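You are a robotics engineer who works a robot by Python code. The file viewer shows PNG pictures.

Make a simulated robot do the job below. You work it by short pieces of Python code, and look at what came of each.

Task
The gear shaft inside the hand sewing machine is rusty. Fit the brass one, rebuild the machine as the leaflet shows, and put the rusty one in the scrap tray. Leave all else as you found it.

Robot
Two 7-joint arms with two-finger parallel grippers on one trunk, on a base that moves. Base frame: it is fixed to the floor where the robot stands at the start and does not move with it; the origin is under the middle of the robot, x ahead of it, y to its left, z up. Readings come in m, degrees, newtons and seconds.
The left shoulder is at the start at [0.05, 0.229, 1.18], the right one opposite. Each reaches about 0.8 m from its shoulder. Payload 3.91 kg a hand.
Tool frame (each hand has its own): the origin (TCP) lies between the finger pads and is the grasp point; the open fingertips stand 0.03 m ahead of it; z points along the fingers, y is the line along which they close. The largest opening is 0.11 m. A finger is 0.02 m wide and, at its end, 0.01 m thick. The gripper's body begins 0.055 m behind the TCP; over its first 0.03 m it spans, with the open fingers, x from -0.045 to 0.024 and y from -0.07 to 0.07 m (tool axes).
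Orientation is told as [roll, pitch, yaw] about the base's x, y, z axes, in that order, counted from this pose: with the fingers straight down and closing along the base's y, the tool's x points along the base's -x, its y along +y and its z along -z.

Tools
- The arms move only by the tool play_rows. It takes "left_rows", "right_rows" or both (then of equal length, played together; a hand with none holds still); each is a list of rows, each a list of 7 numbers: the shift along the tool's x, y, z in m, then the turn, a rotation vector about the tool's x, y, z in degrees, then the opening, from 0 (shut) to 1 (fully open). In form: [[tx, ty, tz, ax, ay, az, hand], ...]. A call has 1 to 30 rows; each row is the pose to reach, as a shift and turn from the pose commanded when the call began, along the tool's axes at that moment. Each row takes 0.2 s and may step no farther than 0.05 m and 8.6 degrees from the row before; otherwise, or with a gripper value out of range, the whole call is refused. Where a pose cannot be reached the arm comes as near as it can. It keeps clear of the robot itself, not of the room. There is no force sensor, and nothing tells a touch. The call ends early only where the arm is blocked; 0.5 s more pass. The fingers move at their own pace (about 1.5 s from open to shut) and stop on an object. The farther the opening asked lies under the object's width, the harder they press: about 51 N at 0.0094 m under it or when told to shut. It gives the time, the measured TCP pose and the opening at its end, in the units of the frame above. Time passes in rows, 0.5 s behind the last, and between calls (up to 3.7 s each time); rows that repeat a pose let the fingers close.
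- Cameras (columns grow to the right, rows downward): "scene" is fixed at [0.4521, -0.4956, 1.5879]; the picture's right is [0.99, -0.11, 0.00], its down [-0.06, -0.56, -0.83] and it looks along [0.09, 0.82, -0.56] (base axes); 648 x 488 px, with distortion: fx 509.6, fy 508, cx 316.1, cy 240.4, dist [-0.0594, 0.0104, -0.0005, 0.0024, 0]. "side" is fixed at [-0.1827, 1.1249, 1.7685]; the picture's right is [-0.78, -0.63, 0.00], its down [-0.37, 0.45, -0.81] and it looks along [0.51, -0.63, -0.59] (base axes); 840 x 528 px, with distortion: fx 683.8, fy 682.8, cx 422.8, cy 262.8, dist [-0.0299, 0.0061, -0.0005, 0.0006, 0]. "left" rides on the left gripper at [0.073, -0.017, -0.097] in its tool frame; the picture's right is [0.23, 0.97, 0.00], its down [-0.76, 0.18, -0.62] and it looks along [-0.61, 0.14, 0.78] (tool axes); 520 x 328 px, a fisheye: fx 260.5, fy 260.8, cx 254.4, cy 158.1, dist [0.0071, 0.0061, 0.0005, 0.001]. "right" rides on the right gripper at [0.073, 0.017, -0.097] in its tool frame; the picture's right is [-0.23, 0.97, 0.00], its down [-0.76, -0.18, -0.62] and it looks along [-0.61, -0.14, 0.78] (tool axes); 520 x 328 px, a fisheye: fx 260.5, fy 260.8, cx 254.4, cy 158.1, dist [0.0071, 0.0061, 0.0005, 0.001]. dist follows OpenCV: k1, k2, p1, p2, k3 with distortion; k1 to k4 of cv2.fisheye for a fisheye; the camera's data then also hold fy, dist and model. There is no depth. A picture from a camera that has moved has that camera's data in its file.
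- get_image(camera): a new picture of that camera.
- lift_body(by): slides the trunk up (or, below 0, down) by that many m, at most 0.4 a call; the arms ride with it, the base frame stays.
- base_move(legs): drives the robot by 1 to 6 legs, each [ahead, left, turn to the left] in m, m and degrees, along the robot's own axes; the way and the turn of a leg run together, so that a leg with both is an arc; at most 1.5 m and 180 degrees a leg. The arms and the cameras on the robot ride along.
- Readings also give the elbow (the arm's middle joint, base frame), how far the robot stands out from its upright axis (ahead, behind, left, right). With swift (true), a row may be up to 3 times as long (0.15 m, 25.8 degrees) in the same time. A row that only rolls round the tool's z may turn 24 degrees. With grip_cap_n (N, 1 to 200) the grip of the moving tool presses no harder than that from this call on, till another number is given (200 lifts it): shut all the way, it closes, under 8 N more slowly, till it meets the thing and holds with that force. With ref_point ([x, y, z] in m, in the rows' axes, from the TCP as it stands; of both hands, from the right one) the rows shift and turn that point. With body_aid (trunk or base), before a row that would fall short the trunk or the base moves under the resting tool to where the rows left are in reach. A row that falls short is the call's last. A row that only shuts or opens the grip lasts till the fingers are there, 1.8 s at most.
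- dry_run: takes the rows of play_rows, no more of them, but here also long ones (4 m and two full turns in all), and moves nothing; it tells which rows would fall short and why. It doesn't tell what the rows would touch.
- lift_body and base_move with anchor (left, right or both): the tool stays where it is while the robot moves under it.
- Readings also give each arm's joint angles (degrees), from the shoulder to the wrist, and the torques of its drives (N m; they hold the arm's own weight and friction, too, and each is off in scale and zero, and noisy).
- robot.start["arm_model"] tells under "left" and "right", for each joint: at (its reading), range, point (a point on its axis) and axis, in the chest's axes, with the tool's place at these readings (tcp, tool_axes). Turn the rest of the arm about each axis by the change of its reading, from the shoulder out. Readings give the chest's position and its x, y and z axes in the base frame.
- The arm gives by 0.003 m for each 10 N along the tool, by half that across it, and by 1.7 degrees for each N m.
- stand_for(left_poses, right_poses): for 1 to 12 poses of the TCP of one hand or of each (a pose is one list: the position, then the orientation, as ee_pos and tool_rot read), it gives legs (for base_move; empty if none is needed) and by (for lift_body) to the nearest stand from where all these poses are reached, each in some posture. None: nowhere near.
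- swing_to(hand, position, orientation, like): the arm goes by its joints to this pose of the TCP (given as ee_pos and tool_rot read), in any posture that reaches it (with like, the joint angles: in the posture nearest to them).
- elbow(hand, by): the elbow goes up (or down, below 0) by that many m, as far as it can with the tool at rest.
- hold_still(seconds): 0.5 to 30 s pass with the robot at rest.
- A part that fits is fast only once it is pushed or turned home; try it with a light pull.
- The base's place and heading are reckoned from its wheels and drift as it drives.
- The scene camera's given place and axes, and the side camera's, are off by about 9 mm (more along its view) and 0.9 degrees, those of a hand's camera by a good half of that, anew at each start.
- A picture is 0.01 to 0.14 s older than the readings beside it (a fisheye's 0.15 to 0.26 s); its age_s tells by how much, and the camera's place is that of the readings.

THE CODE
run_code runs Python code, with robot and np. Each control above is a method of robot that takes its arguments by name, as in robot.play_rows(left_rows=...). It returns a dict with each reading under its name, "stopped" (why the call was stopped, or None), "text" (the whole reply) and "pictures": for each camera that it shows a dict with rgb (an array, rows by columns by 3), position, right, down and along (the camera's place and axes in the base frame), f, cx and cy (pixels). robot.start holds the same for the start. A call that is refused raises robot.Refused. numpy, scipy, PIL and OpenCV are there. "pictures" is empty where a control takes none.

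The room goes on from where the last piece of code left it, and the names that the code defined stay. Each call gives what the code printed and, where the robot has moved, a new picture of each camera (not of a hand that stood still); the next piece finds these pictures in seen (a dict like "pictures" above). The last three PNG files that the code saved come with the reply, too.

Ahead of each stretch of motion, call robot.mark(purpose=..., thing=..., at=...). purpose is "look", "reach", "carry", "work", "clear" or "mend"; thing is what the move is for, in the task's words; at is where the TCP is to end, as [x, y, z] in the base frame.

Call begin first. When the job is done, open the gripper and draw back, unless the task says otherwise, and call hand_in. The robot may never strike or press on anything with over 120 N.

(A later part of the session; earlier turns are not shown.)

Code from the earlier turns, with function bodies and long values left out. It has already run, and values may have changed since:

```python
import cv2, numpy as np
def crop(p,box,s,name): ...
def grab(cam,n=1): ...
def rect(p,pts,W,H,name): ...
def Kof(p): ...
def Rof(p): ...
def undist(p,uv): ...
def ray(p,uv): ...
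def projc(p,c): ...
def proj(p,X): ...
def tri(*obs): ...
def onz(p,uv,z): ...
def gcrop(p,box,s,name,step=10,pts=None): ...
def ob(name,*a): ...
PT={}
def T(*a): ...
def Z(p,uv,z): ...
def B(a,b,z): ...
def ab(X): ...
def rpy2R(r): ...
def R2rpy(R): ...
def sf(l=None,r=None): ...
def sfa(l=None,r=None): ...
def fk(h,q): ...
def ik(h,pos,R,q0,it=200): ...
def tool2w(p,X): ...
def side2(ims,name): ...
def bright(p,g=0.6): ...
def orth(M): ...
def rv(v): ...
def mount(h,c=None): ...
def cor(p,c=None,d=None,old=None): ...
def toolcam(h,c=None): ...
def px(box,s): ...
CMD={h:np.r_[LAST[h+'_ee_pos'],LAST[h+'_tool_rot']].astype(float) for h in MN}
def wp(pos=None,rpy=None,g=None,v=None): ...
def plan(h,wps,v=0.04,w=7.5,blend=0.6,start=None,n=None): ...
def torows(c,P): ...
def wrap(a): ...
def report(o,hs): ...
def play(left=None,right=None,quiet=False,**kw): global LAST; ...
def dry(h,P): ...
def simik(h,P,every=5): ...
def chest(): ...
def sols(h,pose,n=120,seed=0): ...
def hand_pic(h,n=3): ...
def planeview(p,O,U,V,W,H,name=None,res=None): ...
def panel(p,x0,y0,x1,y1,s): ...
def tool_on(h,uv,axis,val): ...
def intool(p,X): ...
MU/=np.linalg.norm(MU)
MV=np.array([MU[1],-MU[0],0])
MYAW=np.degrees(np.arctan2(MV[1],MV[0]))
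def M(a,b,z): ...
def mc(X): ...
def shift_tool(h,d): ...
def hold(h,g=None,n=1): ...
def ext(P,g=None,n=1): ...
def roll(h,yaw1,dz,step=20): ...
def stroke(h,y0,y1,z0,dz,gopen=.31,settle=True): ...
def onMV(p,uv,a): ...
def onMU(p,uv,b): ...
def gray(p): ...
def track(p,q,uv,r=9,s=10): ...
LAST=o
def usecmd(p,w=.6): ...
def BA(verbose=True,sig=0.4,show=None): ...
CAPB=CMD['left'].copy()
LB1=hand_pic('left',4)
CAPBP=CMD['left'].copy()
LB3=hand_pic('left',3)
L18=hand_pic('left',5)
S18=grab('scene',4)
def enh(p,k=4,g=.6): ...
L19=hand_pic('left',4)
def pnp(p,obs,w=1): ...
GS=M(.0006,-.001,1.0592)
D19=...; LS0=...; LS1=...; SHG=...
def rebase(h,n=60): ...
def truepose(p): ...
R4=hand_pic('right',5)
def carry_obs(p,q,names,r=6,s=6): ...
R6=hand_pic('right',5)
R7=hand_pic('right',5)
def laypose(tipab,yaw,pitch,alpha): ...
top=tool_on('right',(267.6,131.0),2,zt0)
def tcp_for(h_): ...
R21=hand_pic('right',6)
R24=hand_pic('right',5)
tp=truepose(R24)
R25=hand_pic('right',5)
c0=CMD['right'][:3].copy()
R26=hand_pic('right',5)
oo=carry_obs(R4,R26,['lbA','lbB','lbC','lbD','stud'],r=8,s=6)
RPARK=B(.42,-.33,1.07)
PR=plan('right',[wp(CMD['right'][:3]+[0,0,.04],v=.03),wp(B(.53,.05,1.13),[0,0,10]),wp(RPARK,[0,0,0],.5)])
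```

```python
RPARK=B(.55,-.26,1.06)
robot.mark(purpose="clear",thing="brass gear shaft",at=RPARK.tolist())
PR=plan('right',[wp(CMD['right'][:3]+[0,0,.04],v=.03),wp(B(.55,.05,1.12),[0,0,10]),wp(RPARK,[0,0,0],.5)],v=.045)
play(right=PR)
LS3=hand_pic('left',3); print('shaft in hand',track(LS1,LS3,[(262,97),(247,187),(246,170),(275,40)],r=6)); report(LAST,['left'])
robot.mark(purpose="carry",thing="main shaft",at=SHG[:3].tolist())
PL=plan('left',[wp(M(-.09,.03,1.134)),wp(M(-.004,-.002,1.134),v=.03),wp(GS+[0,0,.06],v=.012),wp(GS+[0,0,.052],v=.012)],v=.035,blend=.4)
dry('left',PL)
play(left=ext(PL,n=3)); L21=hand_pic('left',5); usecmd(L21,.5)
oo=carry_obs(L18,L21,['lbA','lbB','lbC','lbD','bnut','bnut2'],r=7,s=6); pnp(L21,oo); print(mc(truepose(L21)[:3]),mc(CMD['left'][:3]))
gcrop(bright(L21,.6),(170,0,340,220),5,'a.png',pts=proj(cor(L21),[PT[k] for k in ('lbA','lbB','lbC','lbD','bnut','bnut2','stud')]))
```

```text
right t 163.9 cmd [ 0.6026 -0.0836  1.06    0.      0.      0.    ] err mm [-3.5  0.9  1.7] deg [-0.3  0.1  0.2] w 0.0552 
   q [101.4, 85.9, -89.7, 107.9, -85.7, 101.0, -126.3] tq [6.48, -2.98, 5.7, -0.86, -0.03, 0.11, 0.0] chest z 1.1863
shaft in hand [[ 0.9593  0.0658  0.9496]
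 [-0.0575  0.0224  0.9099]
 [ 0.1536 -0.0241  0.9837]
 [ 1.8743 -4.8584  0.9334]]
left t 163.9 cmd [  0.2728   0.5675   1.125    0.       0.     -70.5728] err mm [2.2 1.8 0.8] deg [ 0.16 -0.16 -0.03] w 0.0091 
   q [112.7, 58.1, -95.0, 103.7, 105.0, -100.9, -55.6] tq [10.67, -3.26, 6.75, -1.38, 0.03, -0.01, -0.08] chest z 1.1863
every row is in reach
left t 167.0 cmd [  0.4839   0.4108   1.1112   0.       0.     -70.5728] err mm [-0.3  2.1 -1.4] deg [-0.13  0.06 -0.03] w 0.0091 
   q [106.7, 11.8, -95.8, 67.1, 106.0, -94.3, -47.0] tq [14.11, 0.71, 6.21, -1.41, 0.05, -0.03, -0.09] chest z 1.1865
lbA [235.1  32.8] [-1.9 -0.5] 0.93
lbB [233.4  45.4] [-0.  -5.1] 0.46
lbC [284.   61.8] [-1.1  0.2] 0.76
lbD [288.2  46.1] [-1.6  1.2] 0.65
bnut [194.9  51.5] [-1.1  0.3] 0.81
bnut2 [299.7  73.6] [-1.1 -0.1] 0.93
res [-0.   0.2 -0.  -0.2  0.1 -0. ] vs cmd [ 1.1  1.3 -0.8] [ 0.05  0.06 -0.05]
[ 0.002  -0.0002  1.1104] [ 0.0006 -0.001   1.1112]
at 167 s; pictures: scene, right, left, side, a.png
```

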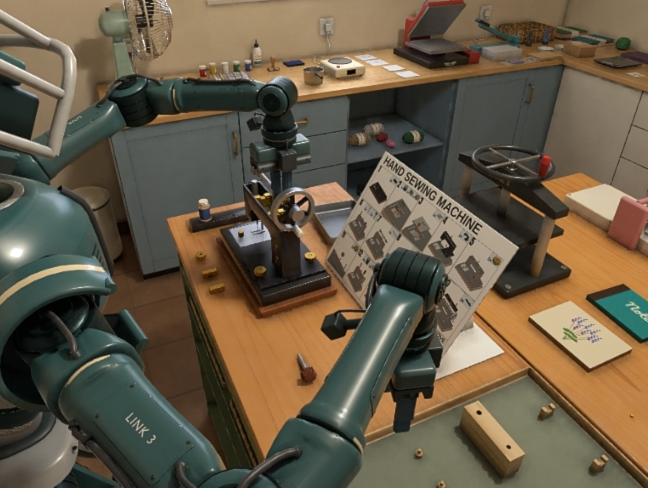

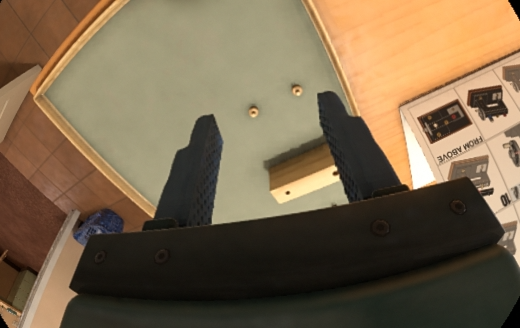

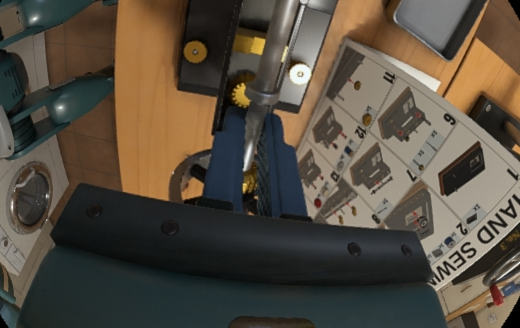

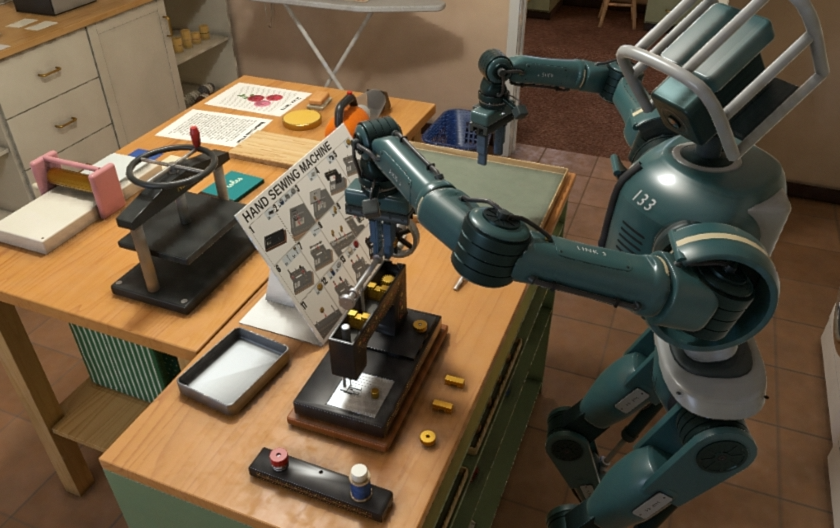

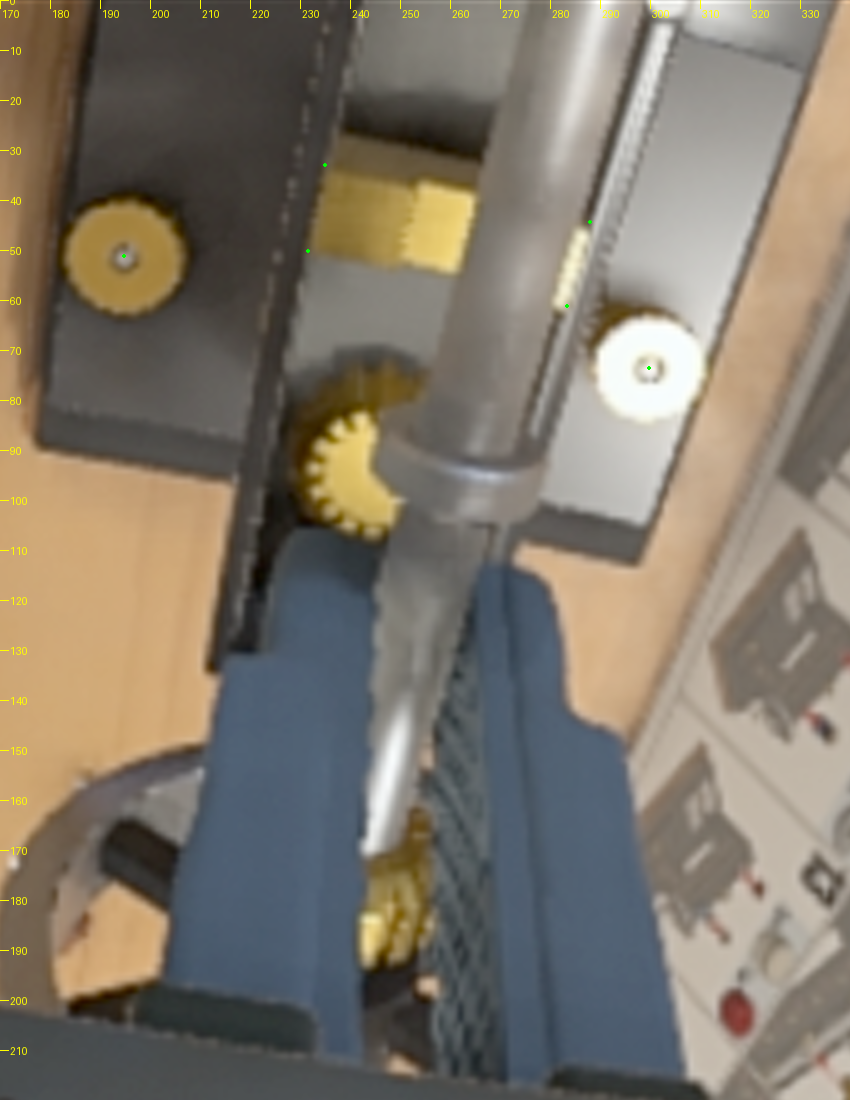

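```python
NM=['lbA','lbB','lbC','lbD','bnut','bnut2','stud']
for p in (LS0,LS1):
    usecmd(p,.5); oo=carry_obs(L19,p,NM,r=7,s=5); pnp(p,oo); print('ref',mc(truepose(p)[:3]),truepose(p)[3:])
ref=truepose(LS1); cur=truepose(L21)
dv=np.r_[ref[:2]-cur[:2],(truepose(LS0)[2]+.018)-cur[2]]; print(dv)
PL=plan('left',[wp(CMD['left'][:3]+dv*[1,1,.3]),wp(CMD['left'][:3]+dv)],v=.008,blend=.3)
play(left=ext(PL,n=3)); L22=hand_pic('left',5); usecmd(L22,.5)
oo=carry_obs(LS1,L22,NM,r=7,s=5); pnp(L22,oo); print('now',mc(truepose(L22)[:3]),truepose(L22)[3:])
S24=grab('scene',4); D24=grab('side',4)
side2([gcrop(bright(L22,.6),(170,0,345,150),4.3,None),gcrop(bright(LS1,.6),(170,0,345,150),4.3,None)],'a.png')
side2([gcrop(bright(D24,.7),(325,235,430,350),7,None),gcrop(bright(D19,.7),(325,235,430,350),7,None)],'b.png')
```

```text
lbA [232.2  55.2] [0.5 2. ] 0.96
lbB [228.5  78.8] [1.3 2.4] 0.9
lbC [297.3  92.2] [0.4 1.3] 0.96
lbD [303.6  70.2] [-0.3  1.2] 0.98
bnut [185.4  66.8] [0.1 1.5] 0.76
bnut2 [310.5  92.8] [1.2 1.6] 0.59
stud [337.   12.3] [0.5 2.5] 0.94
res [ 0.2 -0.1 -0.6 -0.6 -0.   0.2  0.6  0.4 -0.2  0.1] vs cmd [-1.3  0.8  0.4] [ 0.12 -0.27 -0.22]
ref [-0.0003  0.0002  1.0596] [  0.2995   0.025  -70.7921]
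lbA [233.   51.8] [0.8 2.2] 0.96
lbB [229.4  73.7] [1.6 2. ] 0.95
lbC [295.4  86.8] [1.2 1. ] 0.99
lbD [301.3  66. ] [0.5 1.3] 0.98
bnut [186.7  64.4] [0.1 1.2] 0.84
bnut2 [308.4  89.7] [0.9 0.9] 0.9
stud [331.3   9.6] [1.5 2. ] 0.96
res [ 0.2 -0.4 -0.5 -0.2 -0.1  0.4  0.6  0.3  0.4 -0.  -0.4 -0.1 -0.1  0. ] vs cmd [-1.1  0.8 -0.2] [ 0.23 -0.14 -0.16]
ref [-0.0002  0.0001  1.066 ] [  0.208    0.1736 -70.7305]
[-0.0022 -0.0005 -0.0328]
left t 169.3 cmd [  0.4817   0.4103   1.0784   0.       0.     -70.5728] err mm [0.2 0.6 0.4] deg [-0.13  0.06 -0.03] w 0.0091 
   q [103.8, 13.0, -96.5, 70.5, 103.9, -91.4, -45.2] tq [14.92, -0.15, 6.4, -1.31, 0.04, -0.06, -0.05] chest z 1.1865
lbA [237.6  46.3] [-0.3  1.6] 0.93
lbB [233.3  67.5] [-0.3  2.4] 0.93
lbC [294.9  80.7] [-0.1  2.3] 0.98
lbD [300.8  61. ] [-0.3  2.2] 0.98
bnut [192.   61.1] [0.1 1.6] 0.88
bnut2 [306.5  84.9] [-1.3  0.5] 0.81
stud [325.8   9. ] [-0.6  3.1] 0.96
res [ 0.1  0.7  0.1 -0.2 -0.4 -0.4 -0.2 -0.2 -0.4 -0.4  0.7  0.5  0.1  0. ] vs cmd [-0.6  1.4  0.4] [ 0.02 -0.11 -0.03]
now [-0.0017  0.0008  1.0788] [  0.1145  -0.0157 -70.6007]
at 169 s; pictures: scene, left, side, a.png, b.png
```

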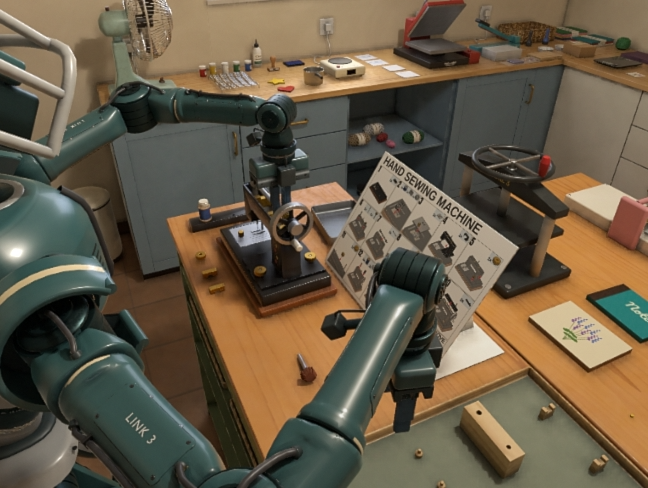

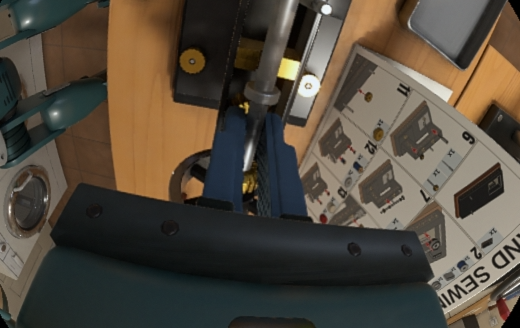

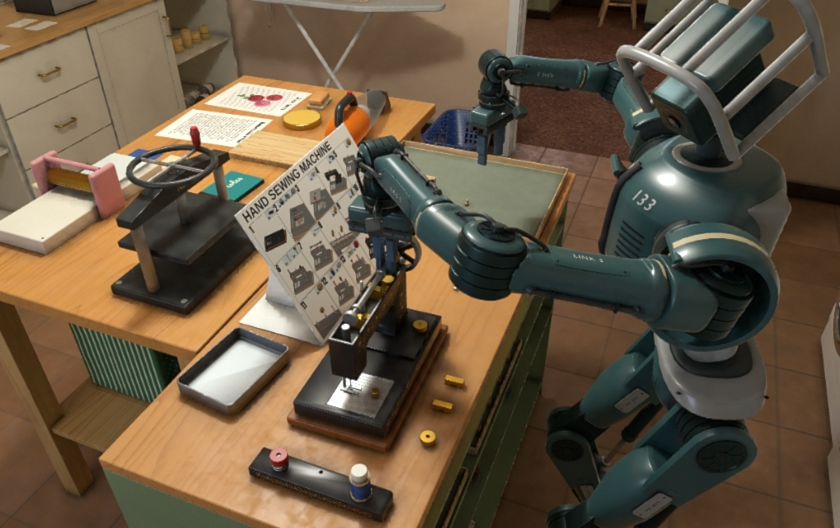

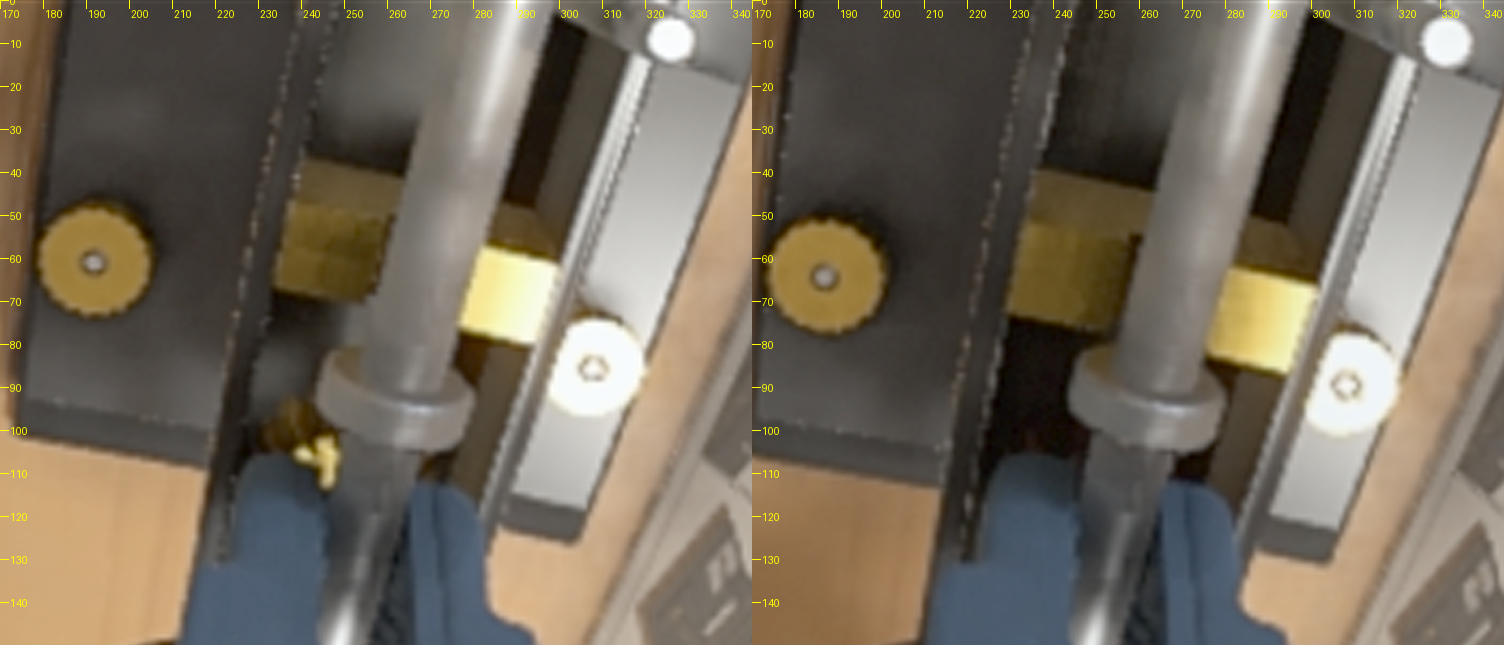

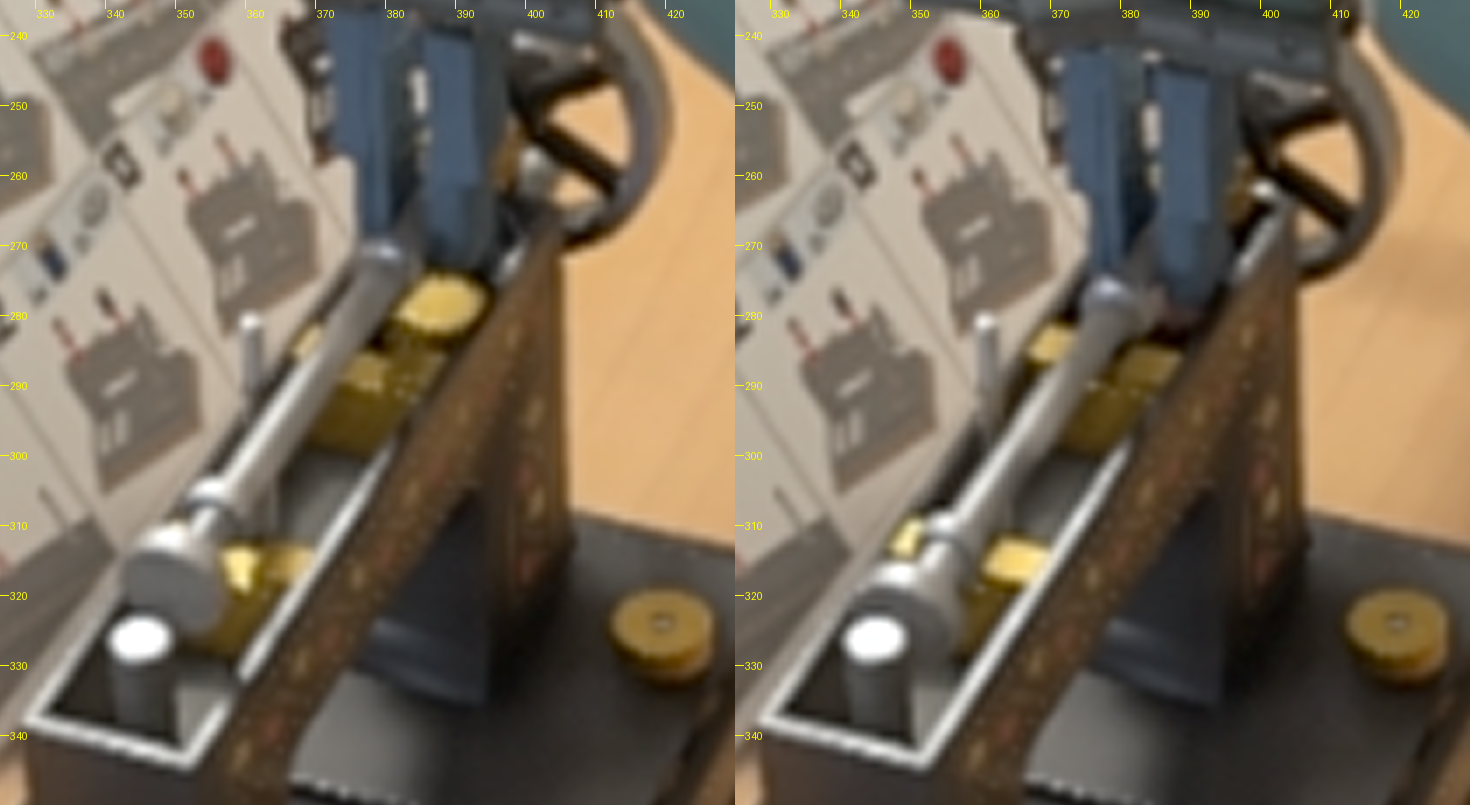

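```python
dv=ref[:3]-truepose(L22)[:3]; print(dv)
PL=plan('left',[wp(CMD['left'][:3]+dv*[1,1,.15],v=.003),wp(CMD['left'][:3]+dv,v=.003)],blend=0)
play(left=ext(PL,n=3)); L23=hand_pic('left',5); usecmd(L23,.5)
oo=carry_obs(LS1,L23,NM,r=7,s=5); pnp(L23,oo); print('now',mc(truepose(L23)[:3]),truepose(L23)[3:])
print(track(LS1,L23,[(187,64),(308,90),(331,10),(229,74),(295,87),(262,97),(247,187)],r=7,s=5))
S25=grab('scene',4); D25=grab('side',4)
side2([gcrop(bright(L23,.6),(170,0,345,150),4.3,None),gcrop(bright(LS1,.6),(170,0,345,150),4.3,None)],'a.png')
side2([gcrop(bright(D25,.7),(325,235,430,350),7,None),gcrop(bright(D19,.7),(325,235,430,350),7,None)],'b.png')
```

```text
[ 0.0017 -0.0001 -0.0128]
left t 171.0 cmd [  0.4834   0.4102   1.0656   0.       0.     -70.5728] err mm [-0.2  0.8 -0.3] deg [-0.13  0.06 -0.03] w 0.0091 
   q [102.6, 12.9, -96.8, 70.6, 103.0, -90.4, -45.2] tq [14.7, 0.59, 6.44, -1.21, 0.05, -0.03, -0.09] chest z 1.1865
lbA [234.1  50.6] [0.2 1.3] 0.97
lbB [229.5  72.5] [0.2 0.9] 0.97
lbC [296.1  86.2] [-0.2  0.3] 0.98
lbD [302.3  65.4] [-0.7  0.8] 0.98
bnut [188.1  63.5] [0.4 0.7] 0.84
bnut2 [308.7  88.7] [-0.4  0. ] 0.92
stud [331.5   8.7] [-1.3  1.5] 0.96
res [-0.1 -0.2  0.1 -0.1 -0.2  0.2  0.2 -0.1 -0.1 -0.1  0.1  0.2  0.   0.1] vs cmd [-0.6  1.   1. ] [-0.02 -0.   -0.15]
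now [-0.0003 -0.0003  1.0666] [ -0.0068  -0.0221 -70.7211]
[[ 1.0599 -0.9354  0.9284]
 [ 0.6148 -0.8207  0.8915]
 [ 0.3013 -0.9279  0.9781]
 [ 0.6404 -0.9926  0.954 ]
 [ 0.6574 -1.1219  0.9812]
 [-0.1934 -0.0218  0.9852]
 [-0.0028 -0.0849  0.9911]]
at 171 s; pictures: scene, left, side, a.png, b.png
```

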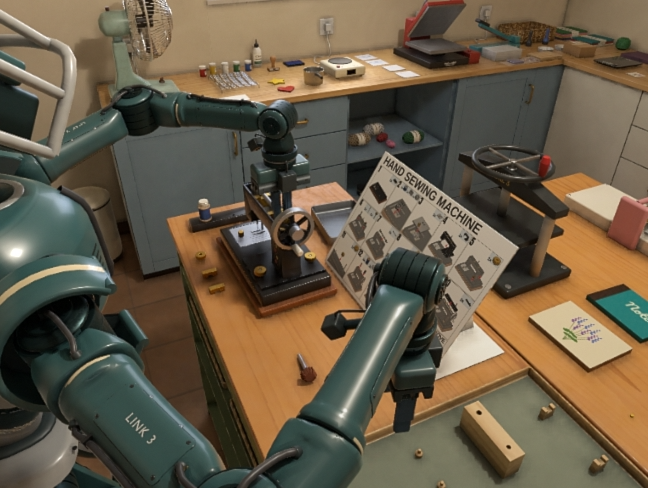

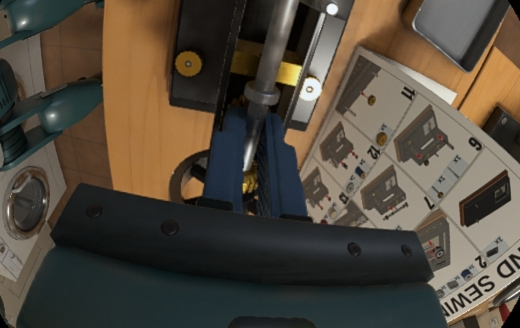

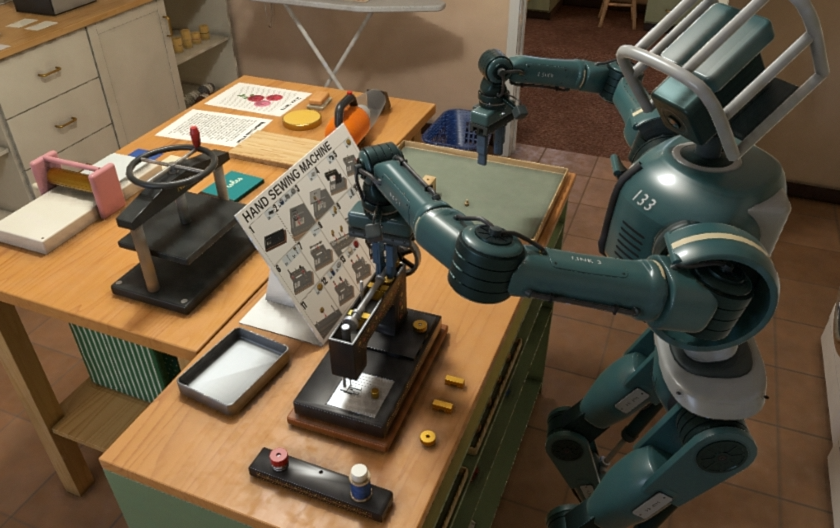

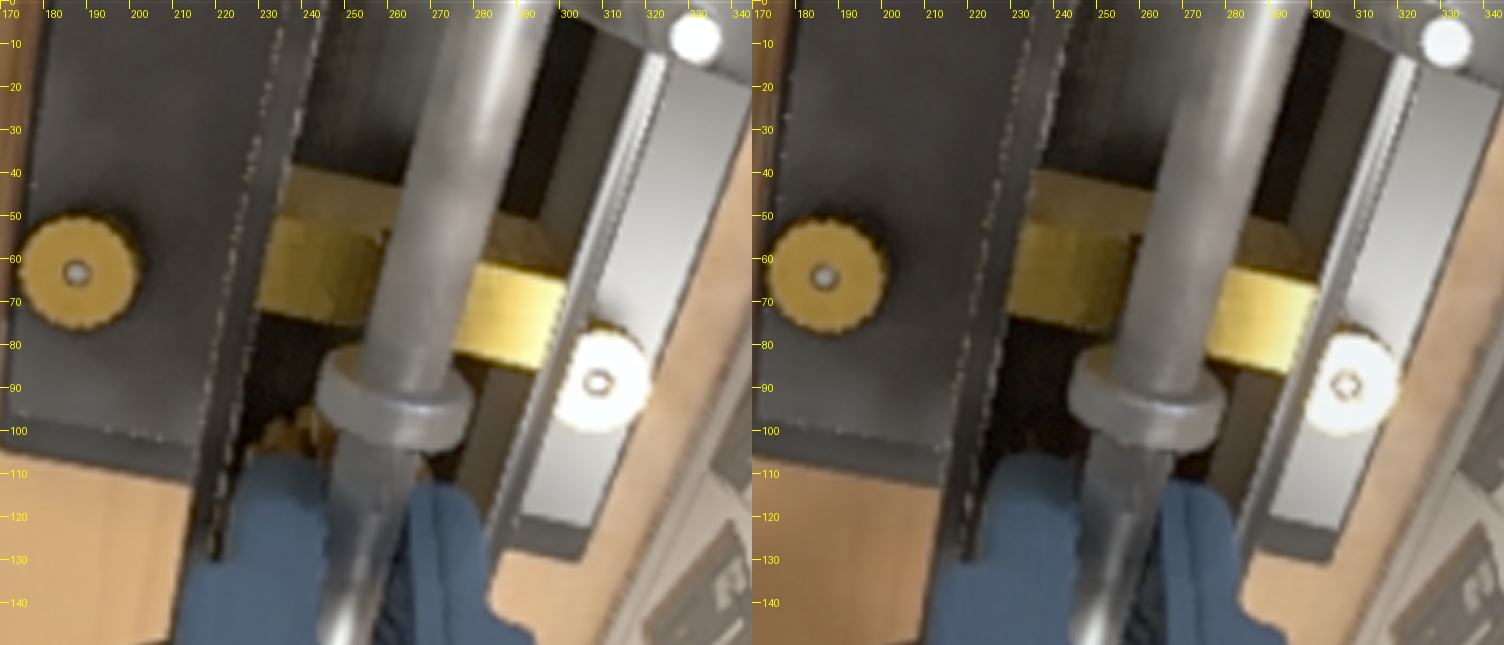

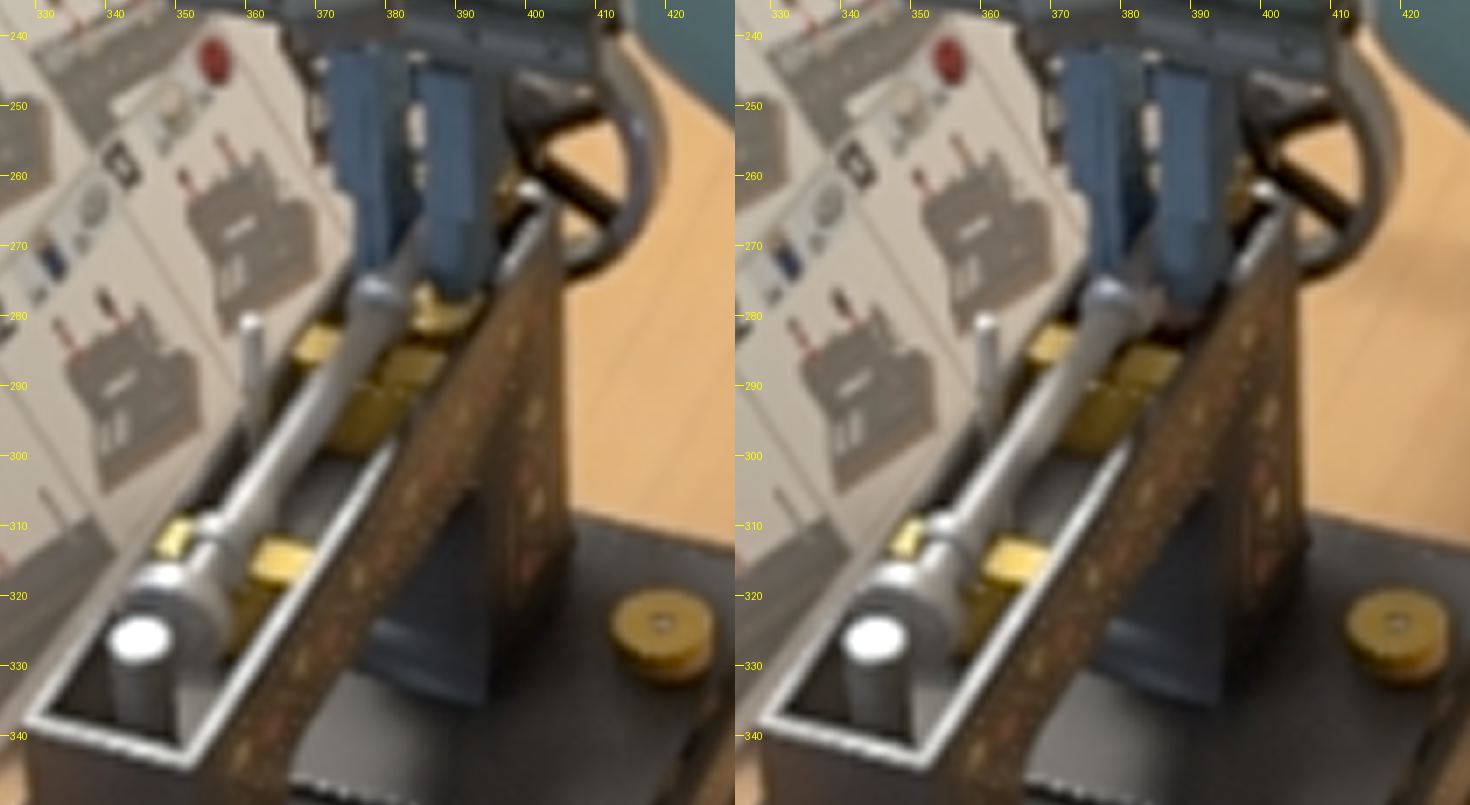

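```python
PL=plan('left',[wp(CMD['left'][:3]+[0,0,-.0095]+MU*.0003+MV*.0002,v=.0025)],blend=0)
play(left=ext(PL,n=3)); L24=hand_pic('left',5); usecmd(L24,.3)
oo=carry_obs(LS0,L24,NM,r=7,s=5); pnp(L24,oo); print('now',mc(truepose(L24)[:3]),truepose(L24)[3:],'ref',mc(truepose(LS0)[:3]))
print(track(LS0,L24,[(185,67),(310,93),(337,12),(229,79),(297,92),(262,97),(247,187)],r=7,s=5))
side2([gcrop(bright(L24,.6),(170,0,345,200),4.3,None),gcrop(bright(LS0,.6),(170,0,345,200),4.3,None)],'a.png')
```

```text
left t 172.5 cmd [  0.4835   0.4105   1.0561   0.       0.     -70.5728] err mm [0.2 1.8 3. ] deg [-0.13  0.06 -0.03] w 0.0091 
   q [101.8, 13.0, -97.0, 70.8, 102.4, -89.8, -45.1] tq [12.81, 0.1, 5.29, -1.03, -0.06, 0.21, -0.08] chest z 1.1865
lbA [232.9  55.4] [2.  0.4] 0.97
lbB [228.3  78.3] [2.  0.2] 0.95
lbC [297.5  92.8] [ 1.  -0.1] 0.99
lbD [304.5  70.9] [0.9 0.1] 0.99
bnut [186.2  66.2] [1.1 0.2] 0.9
bnut2 [309.7  92.1] [ 0.2 -0.2] 0.96
stud [336.8  12.9] [0.8 1.2] 0.98
res [-0.1 -0.1 -0.1 -0.1 -0.  -0.1  0.   0.   0.   0.   0.2  0.1  0.1  0.1] vs cmd [-0.9  1.3  3.5] [-0.04 -0.02 -0.08]
now [-0.0003  0.0003  1.0597] [  0.0086  -0.0425 -70.6478] ref [-0.0003  0.0002  1.0596]
[[ 0.7792 -0.1447  0.89  ]
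 [ 0.455   0.1316  0.9288]
 [ 0.0334  0.5663  0.9741]
 [ 0.2992  0.206   0.9536]
 [ 0.0919  0.5651  0.9784]
 [-0.0889  0.0092  0.9899]
 [ 0.0124 -0.0113  0.9962]]
at 173 s; pictures: scene, left, side, a.png
```

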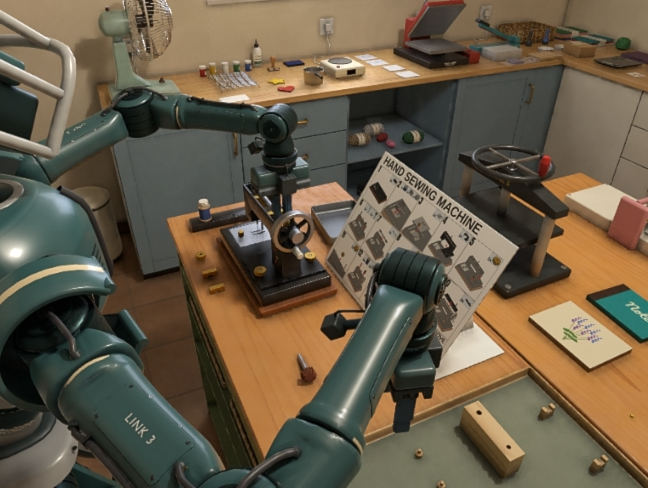

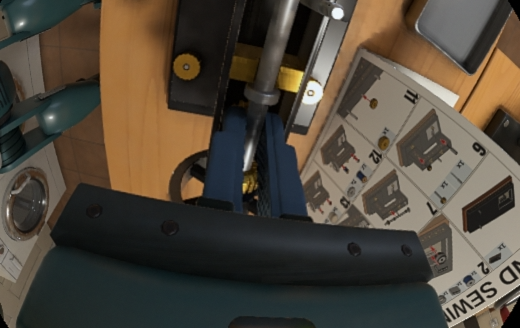

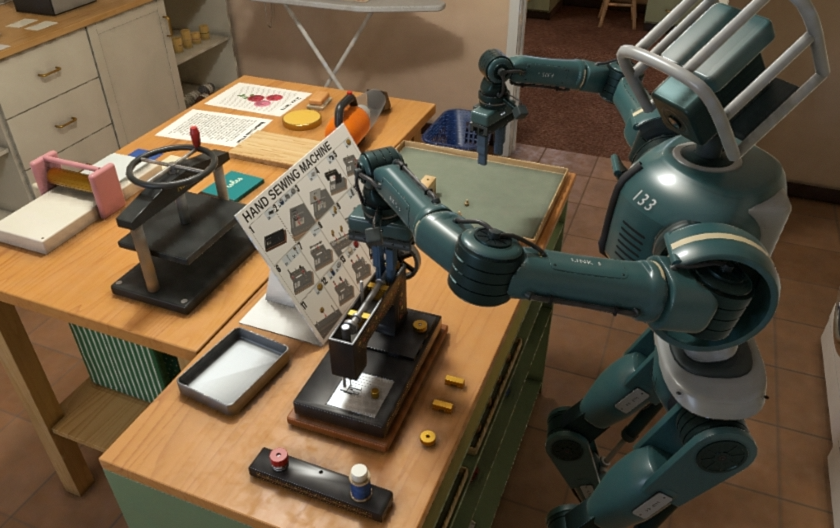

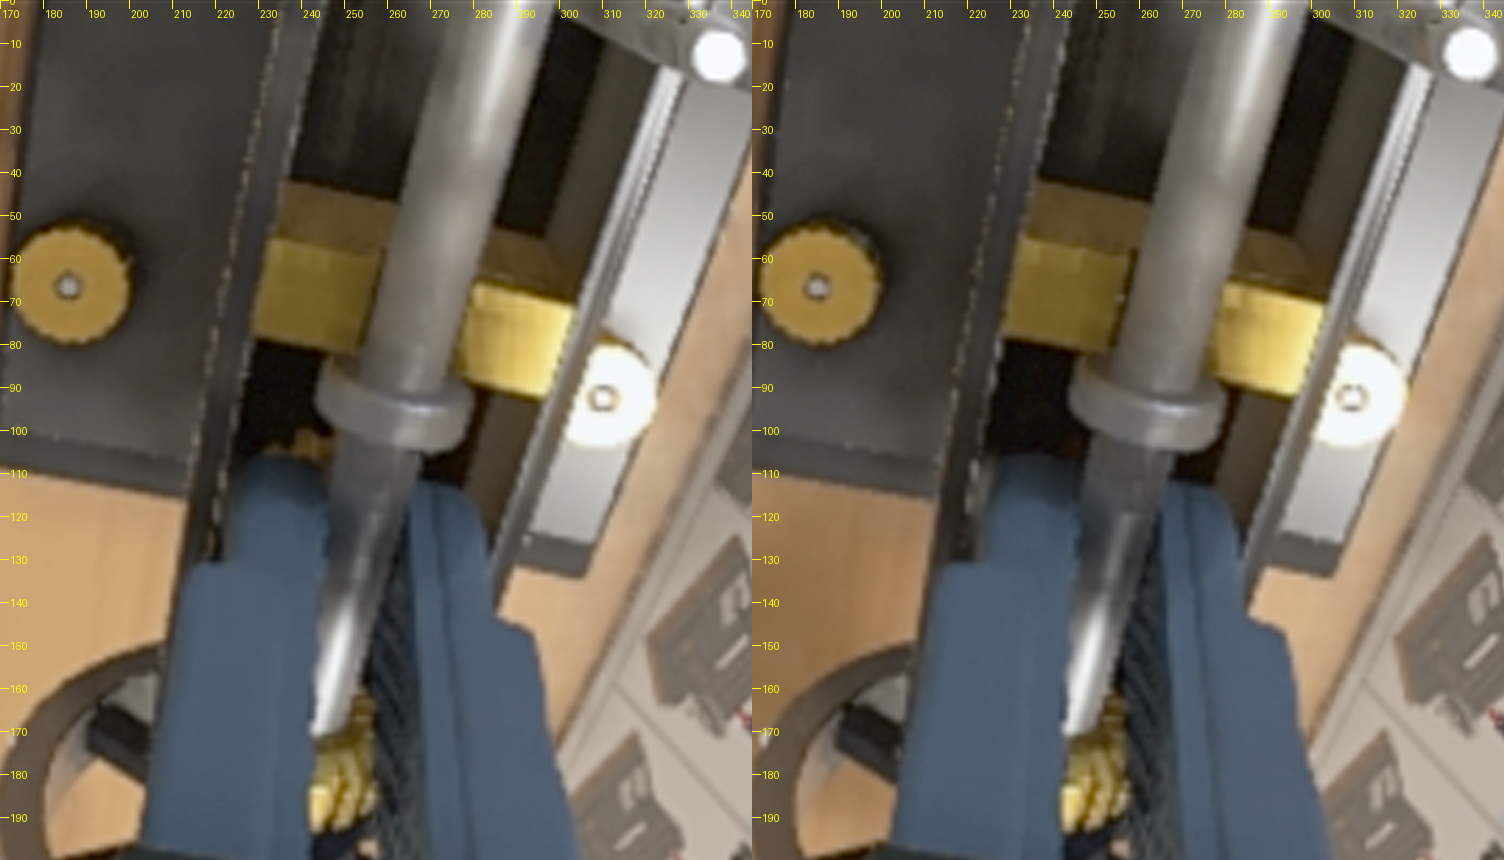

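```python
robot.mark(purpose="clear",thing="main shaft",at=(CMD['left'][:3]+[0,0,.05]).tolist())
PL=plan('left',[wp(CMD['left'][:3]+[0,0,.002])],blend=0)
play(left=ext(PL,.122,1),quiet=True); print(LAST['left_gripper_width'])
robot.mark(purpose="reach",thing="bearing cap (wheel end)",at=CAPBP[:3].tolist())
c0=CMD['left'][:3].copy()
PL=plan('left',[wp(c0+[0,0,.018],v=.009),wp(c0+[0,0,.05],v=.025),wp(B(.45,.28,1.10),None,.42),wp(CAPBP[:3]+[0,0,.03]),wp(CAPBP[:3],v=.012)])
dry('left',PL)
play(left=ext(PL,n=3)); LB4=hand_pic('left',4)
S26=grab('scene',5); D26=grab('side',5)
cp=[(222,121),(284,132),(278,149),(220,138),(243,116),(263,120)]
print(track(LB3,LB4,cp,r=6,s=6))
side2([gcrop(bright(LB4,.7),(190,70,330,190),5,None),gcrop(bright(LB3,.7),(190,70,330,190),5,None)],'a.png')
side2([gcrop(bright(S26,.7),(235,170,320,265),8,None),gcrop(bright(S18,.7),(235,170,320,265),8,None)],'b.png')
print('wheel/disc shift in scene',track(S18,S26,[(296,237),(299,256),(280,247),(254,187),(307,222)],r=5,s=3))
```

```text
0.013
every row is in reach
left t 177.1 cmd [  0.3284   0.4068   0.8903   0.       0.     -70.5728] err mm [0.5 0.7 0.9] deg [-0.22  0.03 -0.13] w 0.0465 
   q [89.7, 34.4, -109.7, 110.9, 82.7, -71.5, -24.5] tq [10.68, 0.02, 5.23, 0.46, 0.02, -0.09, -0.09] chest z 1.1862
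[[-0.1815 -1.5315  0.9876]
 [ 0.4055 -1.0854  0.9842]
 [-0.2817 -0.941   0.9519]
 [ 0.0084 -1.1708  0.9667]
 [ 0.3349 -1.4136  0.9678]
 [ 0.489  -1.4248  0.976 ]]
wheel/disc shift in scene [[ 0.1417 -0.2095  0.9711]
 [ 0.1524 -0.173   0.9869]
 [ 0.344  -0.2353  0.9812]
 [ 0.0327  0.0105  0.989 ]
 [ 0.0824 -0.0078  0.9915]]
at 177 s; pictures: scene, left, side, a.png, b.png
```

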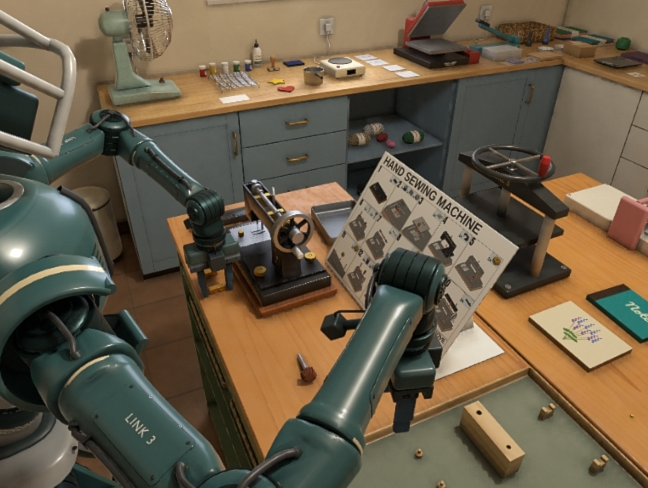

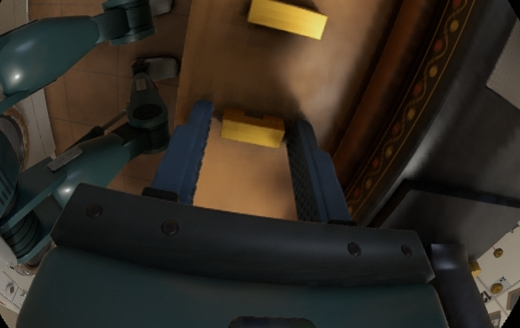

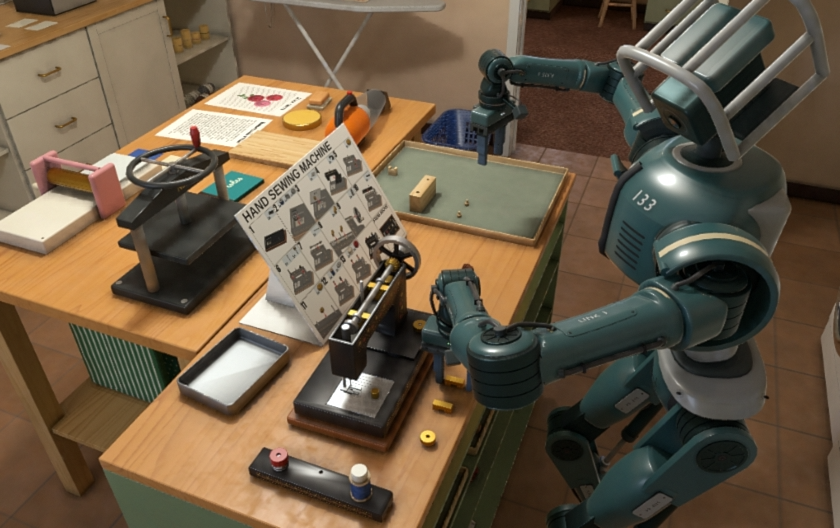

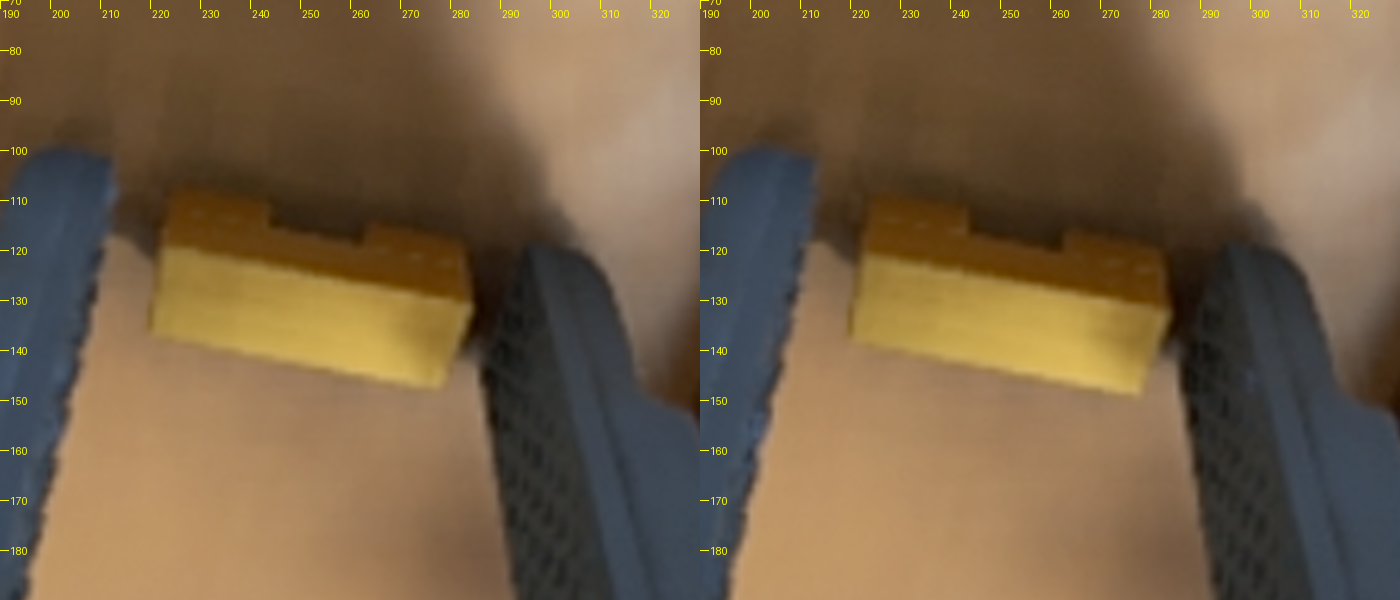

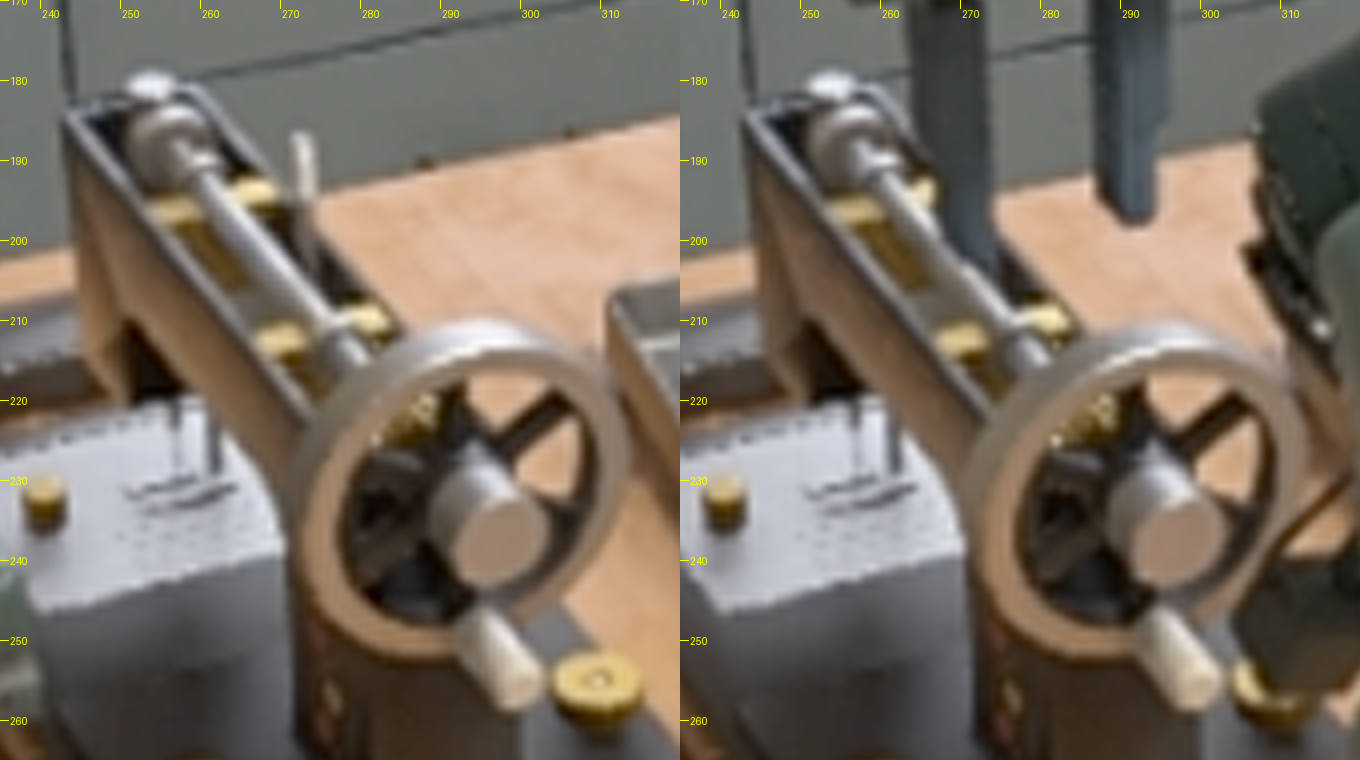

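```python
play(left=hold('left',0,2),grip_cap_n=45,quiet=True); print(LAST['left_gripper_width'])
robot.mark(purpose="carry",thing="bearing cap (wheel end)",at=CAPB[:3].tolist())
PL=plan('left',[wp(CAPBP[:3]+[0,0,.03],v=.02),wp(B(.45,.29,1.105)),wp(CAPB[:3]+[0,0,.04]),wp(CAPB[:3]+[0,0,.008],v=.011)])
play(left=ext(PL,n=3)); LB5=hand_pic('left',5); usecmd(LB5,.5)
def cmp(ref,now,held,bg,r=6,s=6):
    a=track(ref,now,held,r=r,s=s); b=track(ref,now,bg,r=r+1,s=s)
    print('held',np.round(a,2).tolist()); print('bg',np.round(b,2).tolist()); return a,b
cmp(LB1,LB5,[(223,121),(283,132),(278,149),(221,139)],[(298,84),(284,44),(186,92),(297,113),(232,191),(226,85),(279,93)])
side2([gcrop(bright(LB5,.7),(190,30,330,215),5,None),gcrop(bright(LB1,.7),(190,30,330,215),5,None)],'a.png')
```

```text
0.0328
left t 181.6 cmd [  0.4721   0.4435   1.0765   0.       0.     -70.5728] err mm [0.6 0.3 0. ] deg [-0.32 -0.01 -0.13] w 0.0328 
   q [103.5, 17.3, -97.1, 71.6, 103.4, -91.2, -48.5] tq [12.64, -0.17, 5.32, -1.14, -0.04, 0.03, -0.06] chest z 1.188
held [[0.2, -1.36, 0.98], [0.53, -1.46, 0.95], [0.07, -0.22, 0.98], [0.35, -1.35, 0.98]]
bg [[0.41, -1.0, 0.98], [0.02, -1.41, 0.99], [0.59, -1.05, 0.75], [0.27, -0.09, 0.93], [0.77, -0.95, 0.95], [0.32, -0.76, 0.8], [0.18, -0.79, 0.98]]
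at 182 s; pictures: scene, left, side, a.png
```

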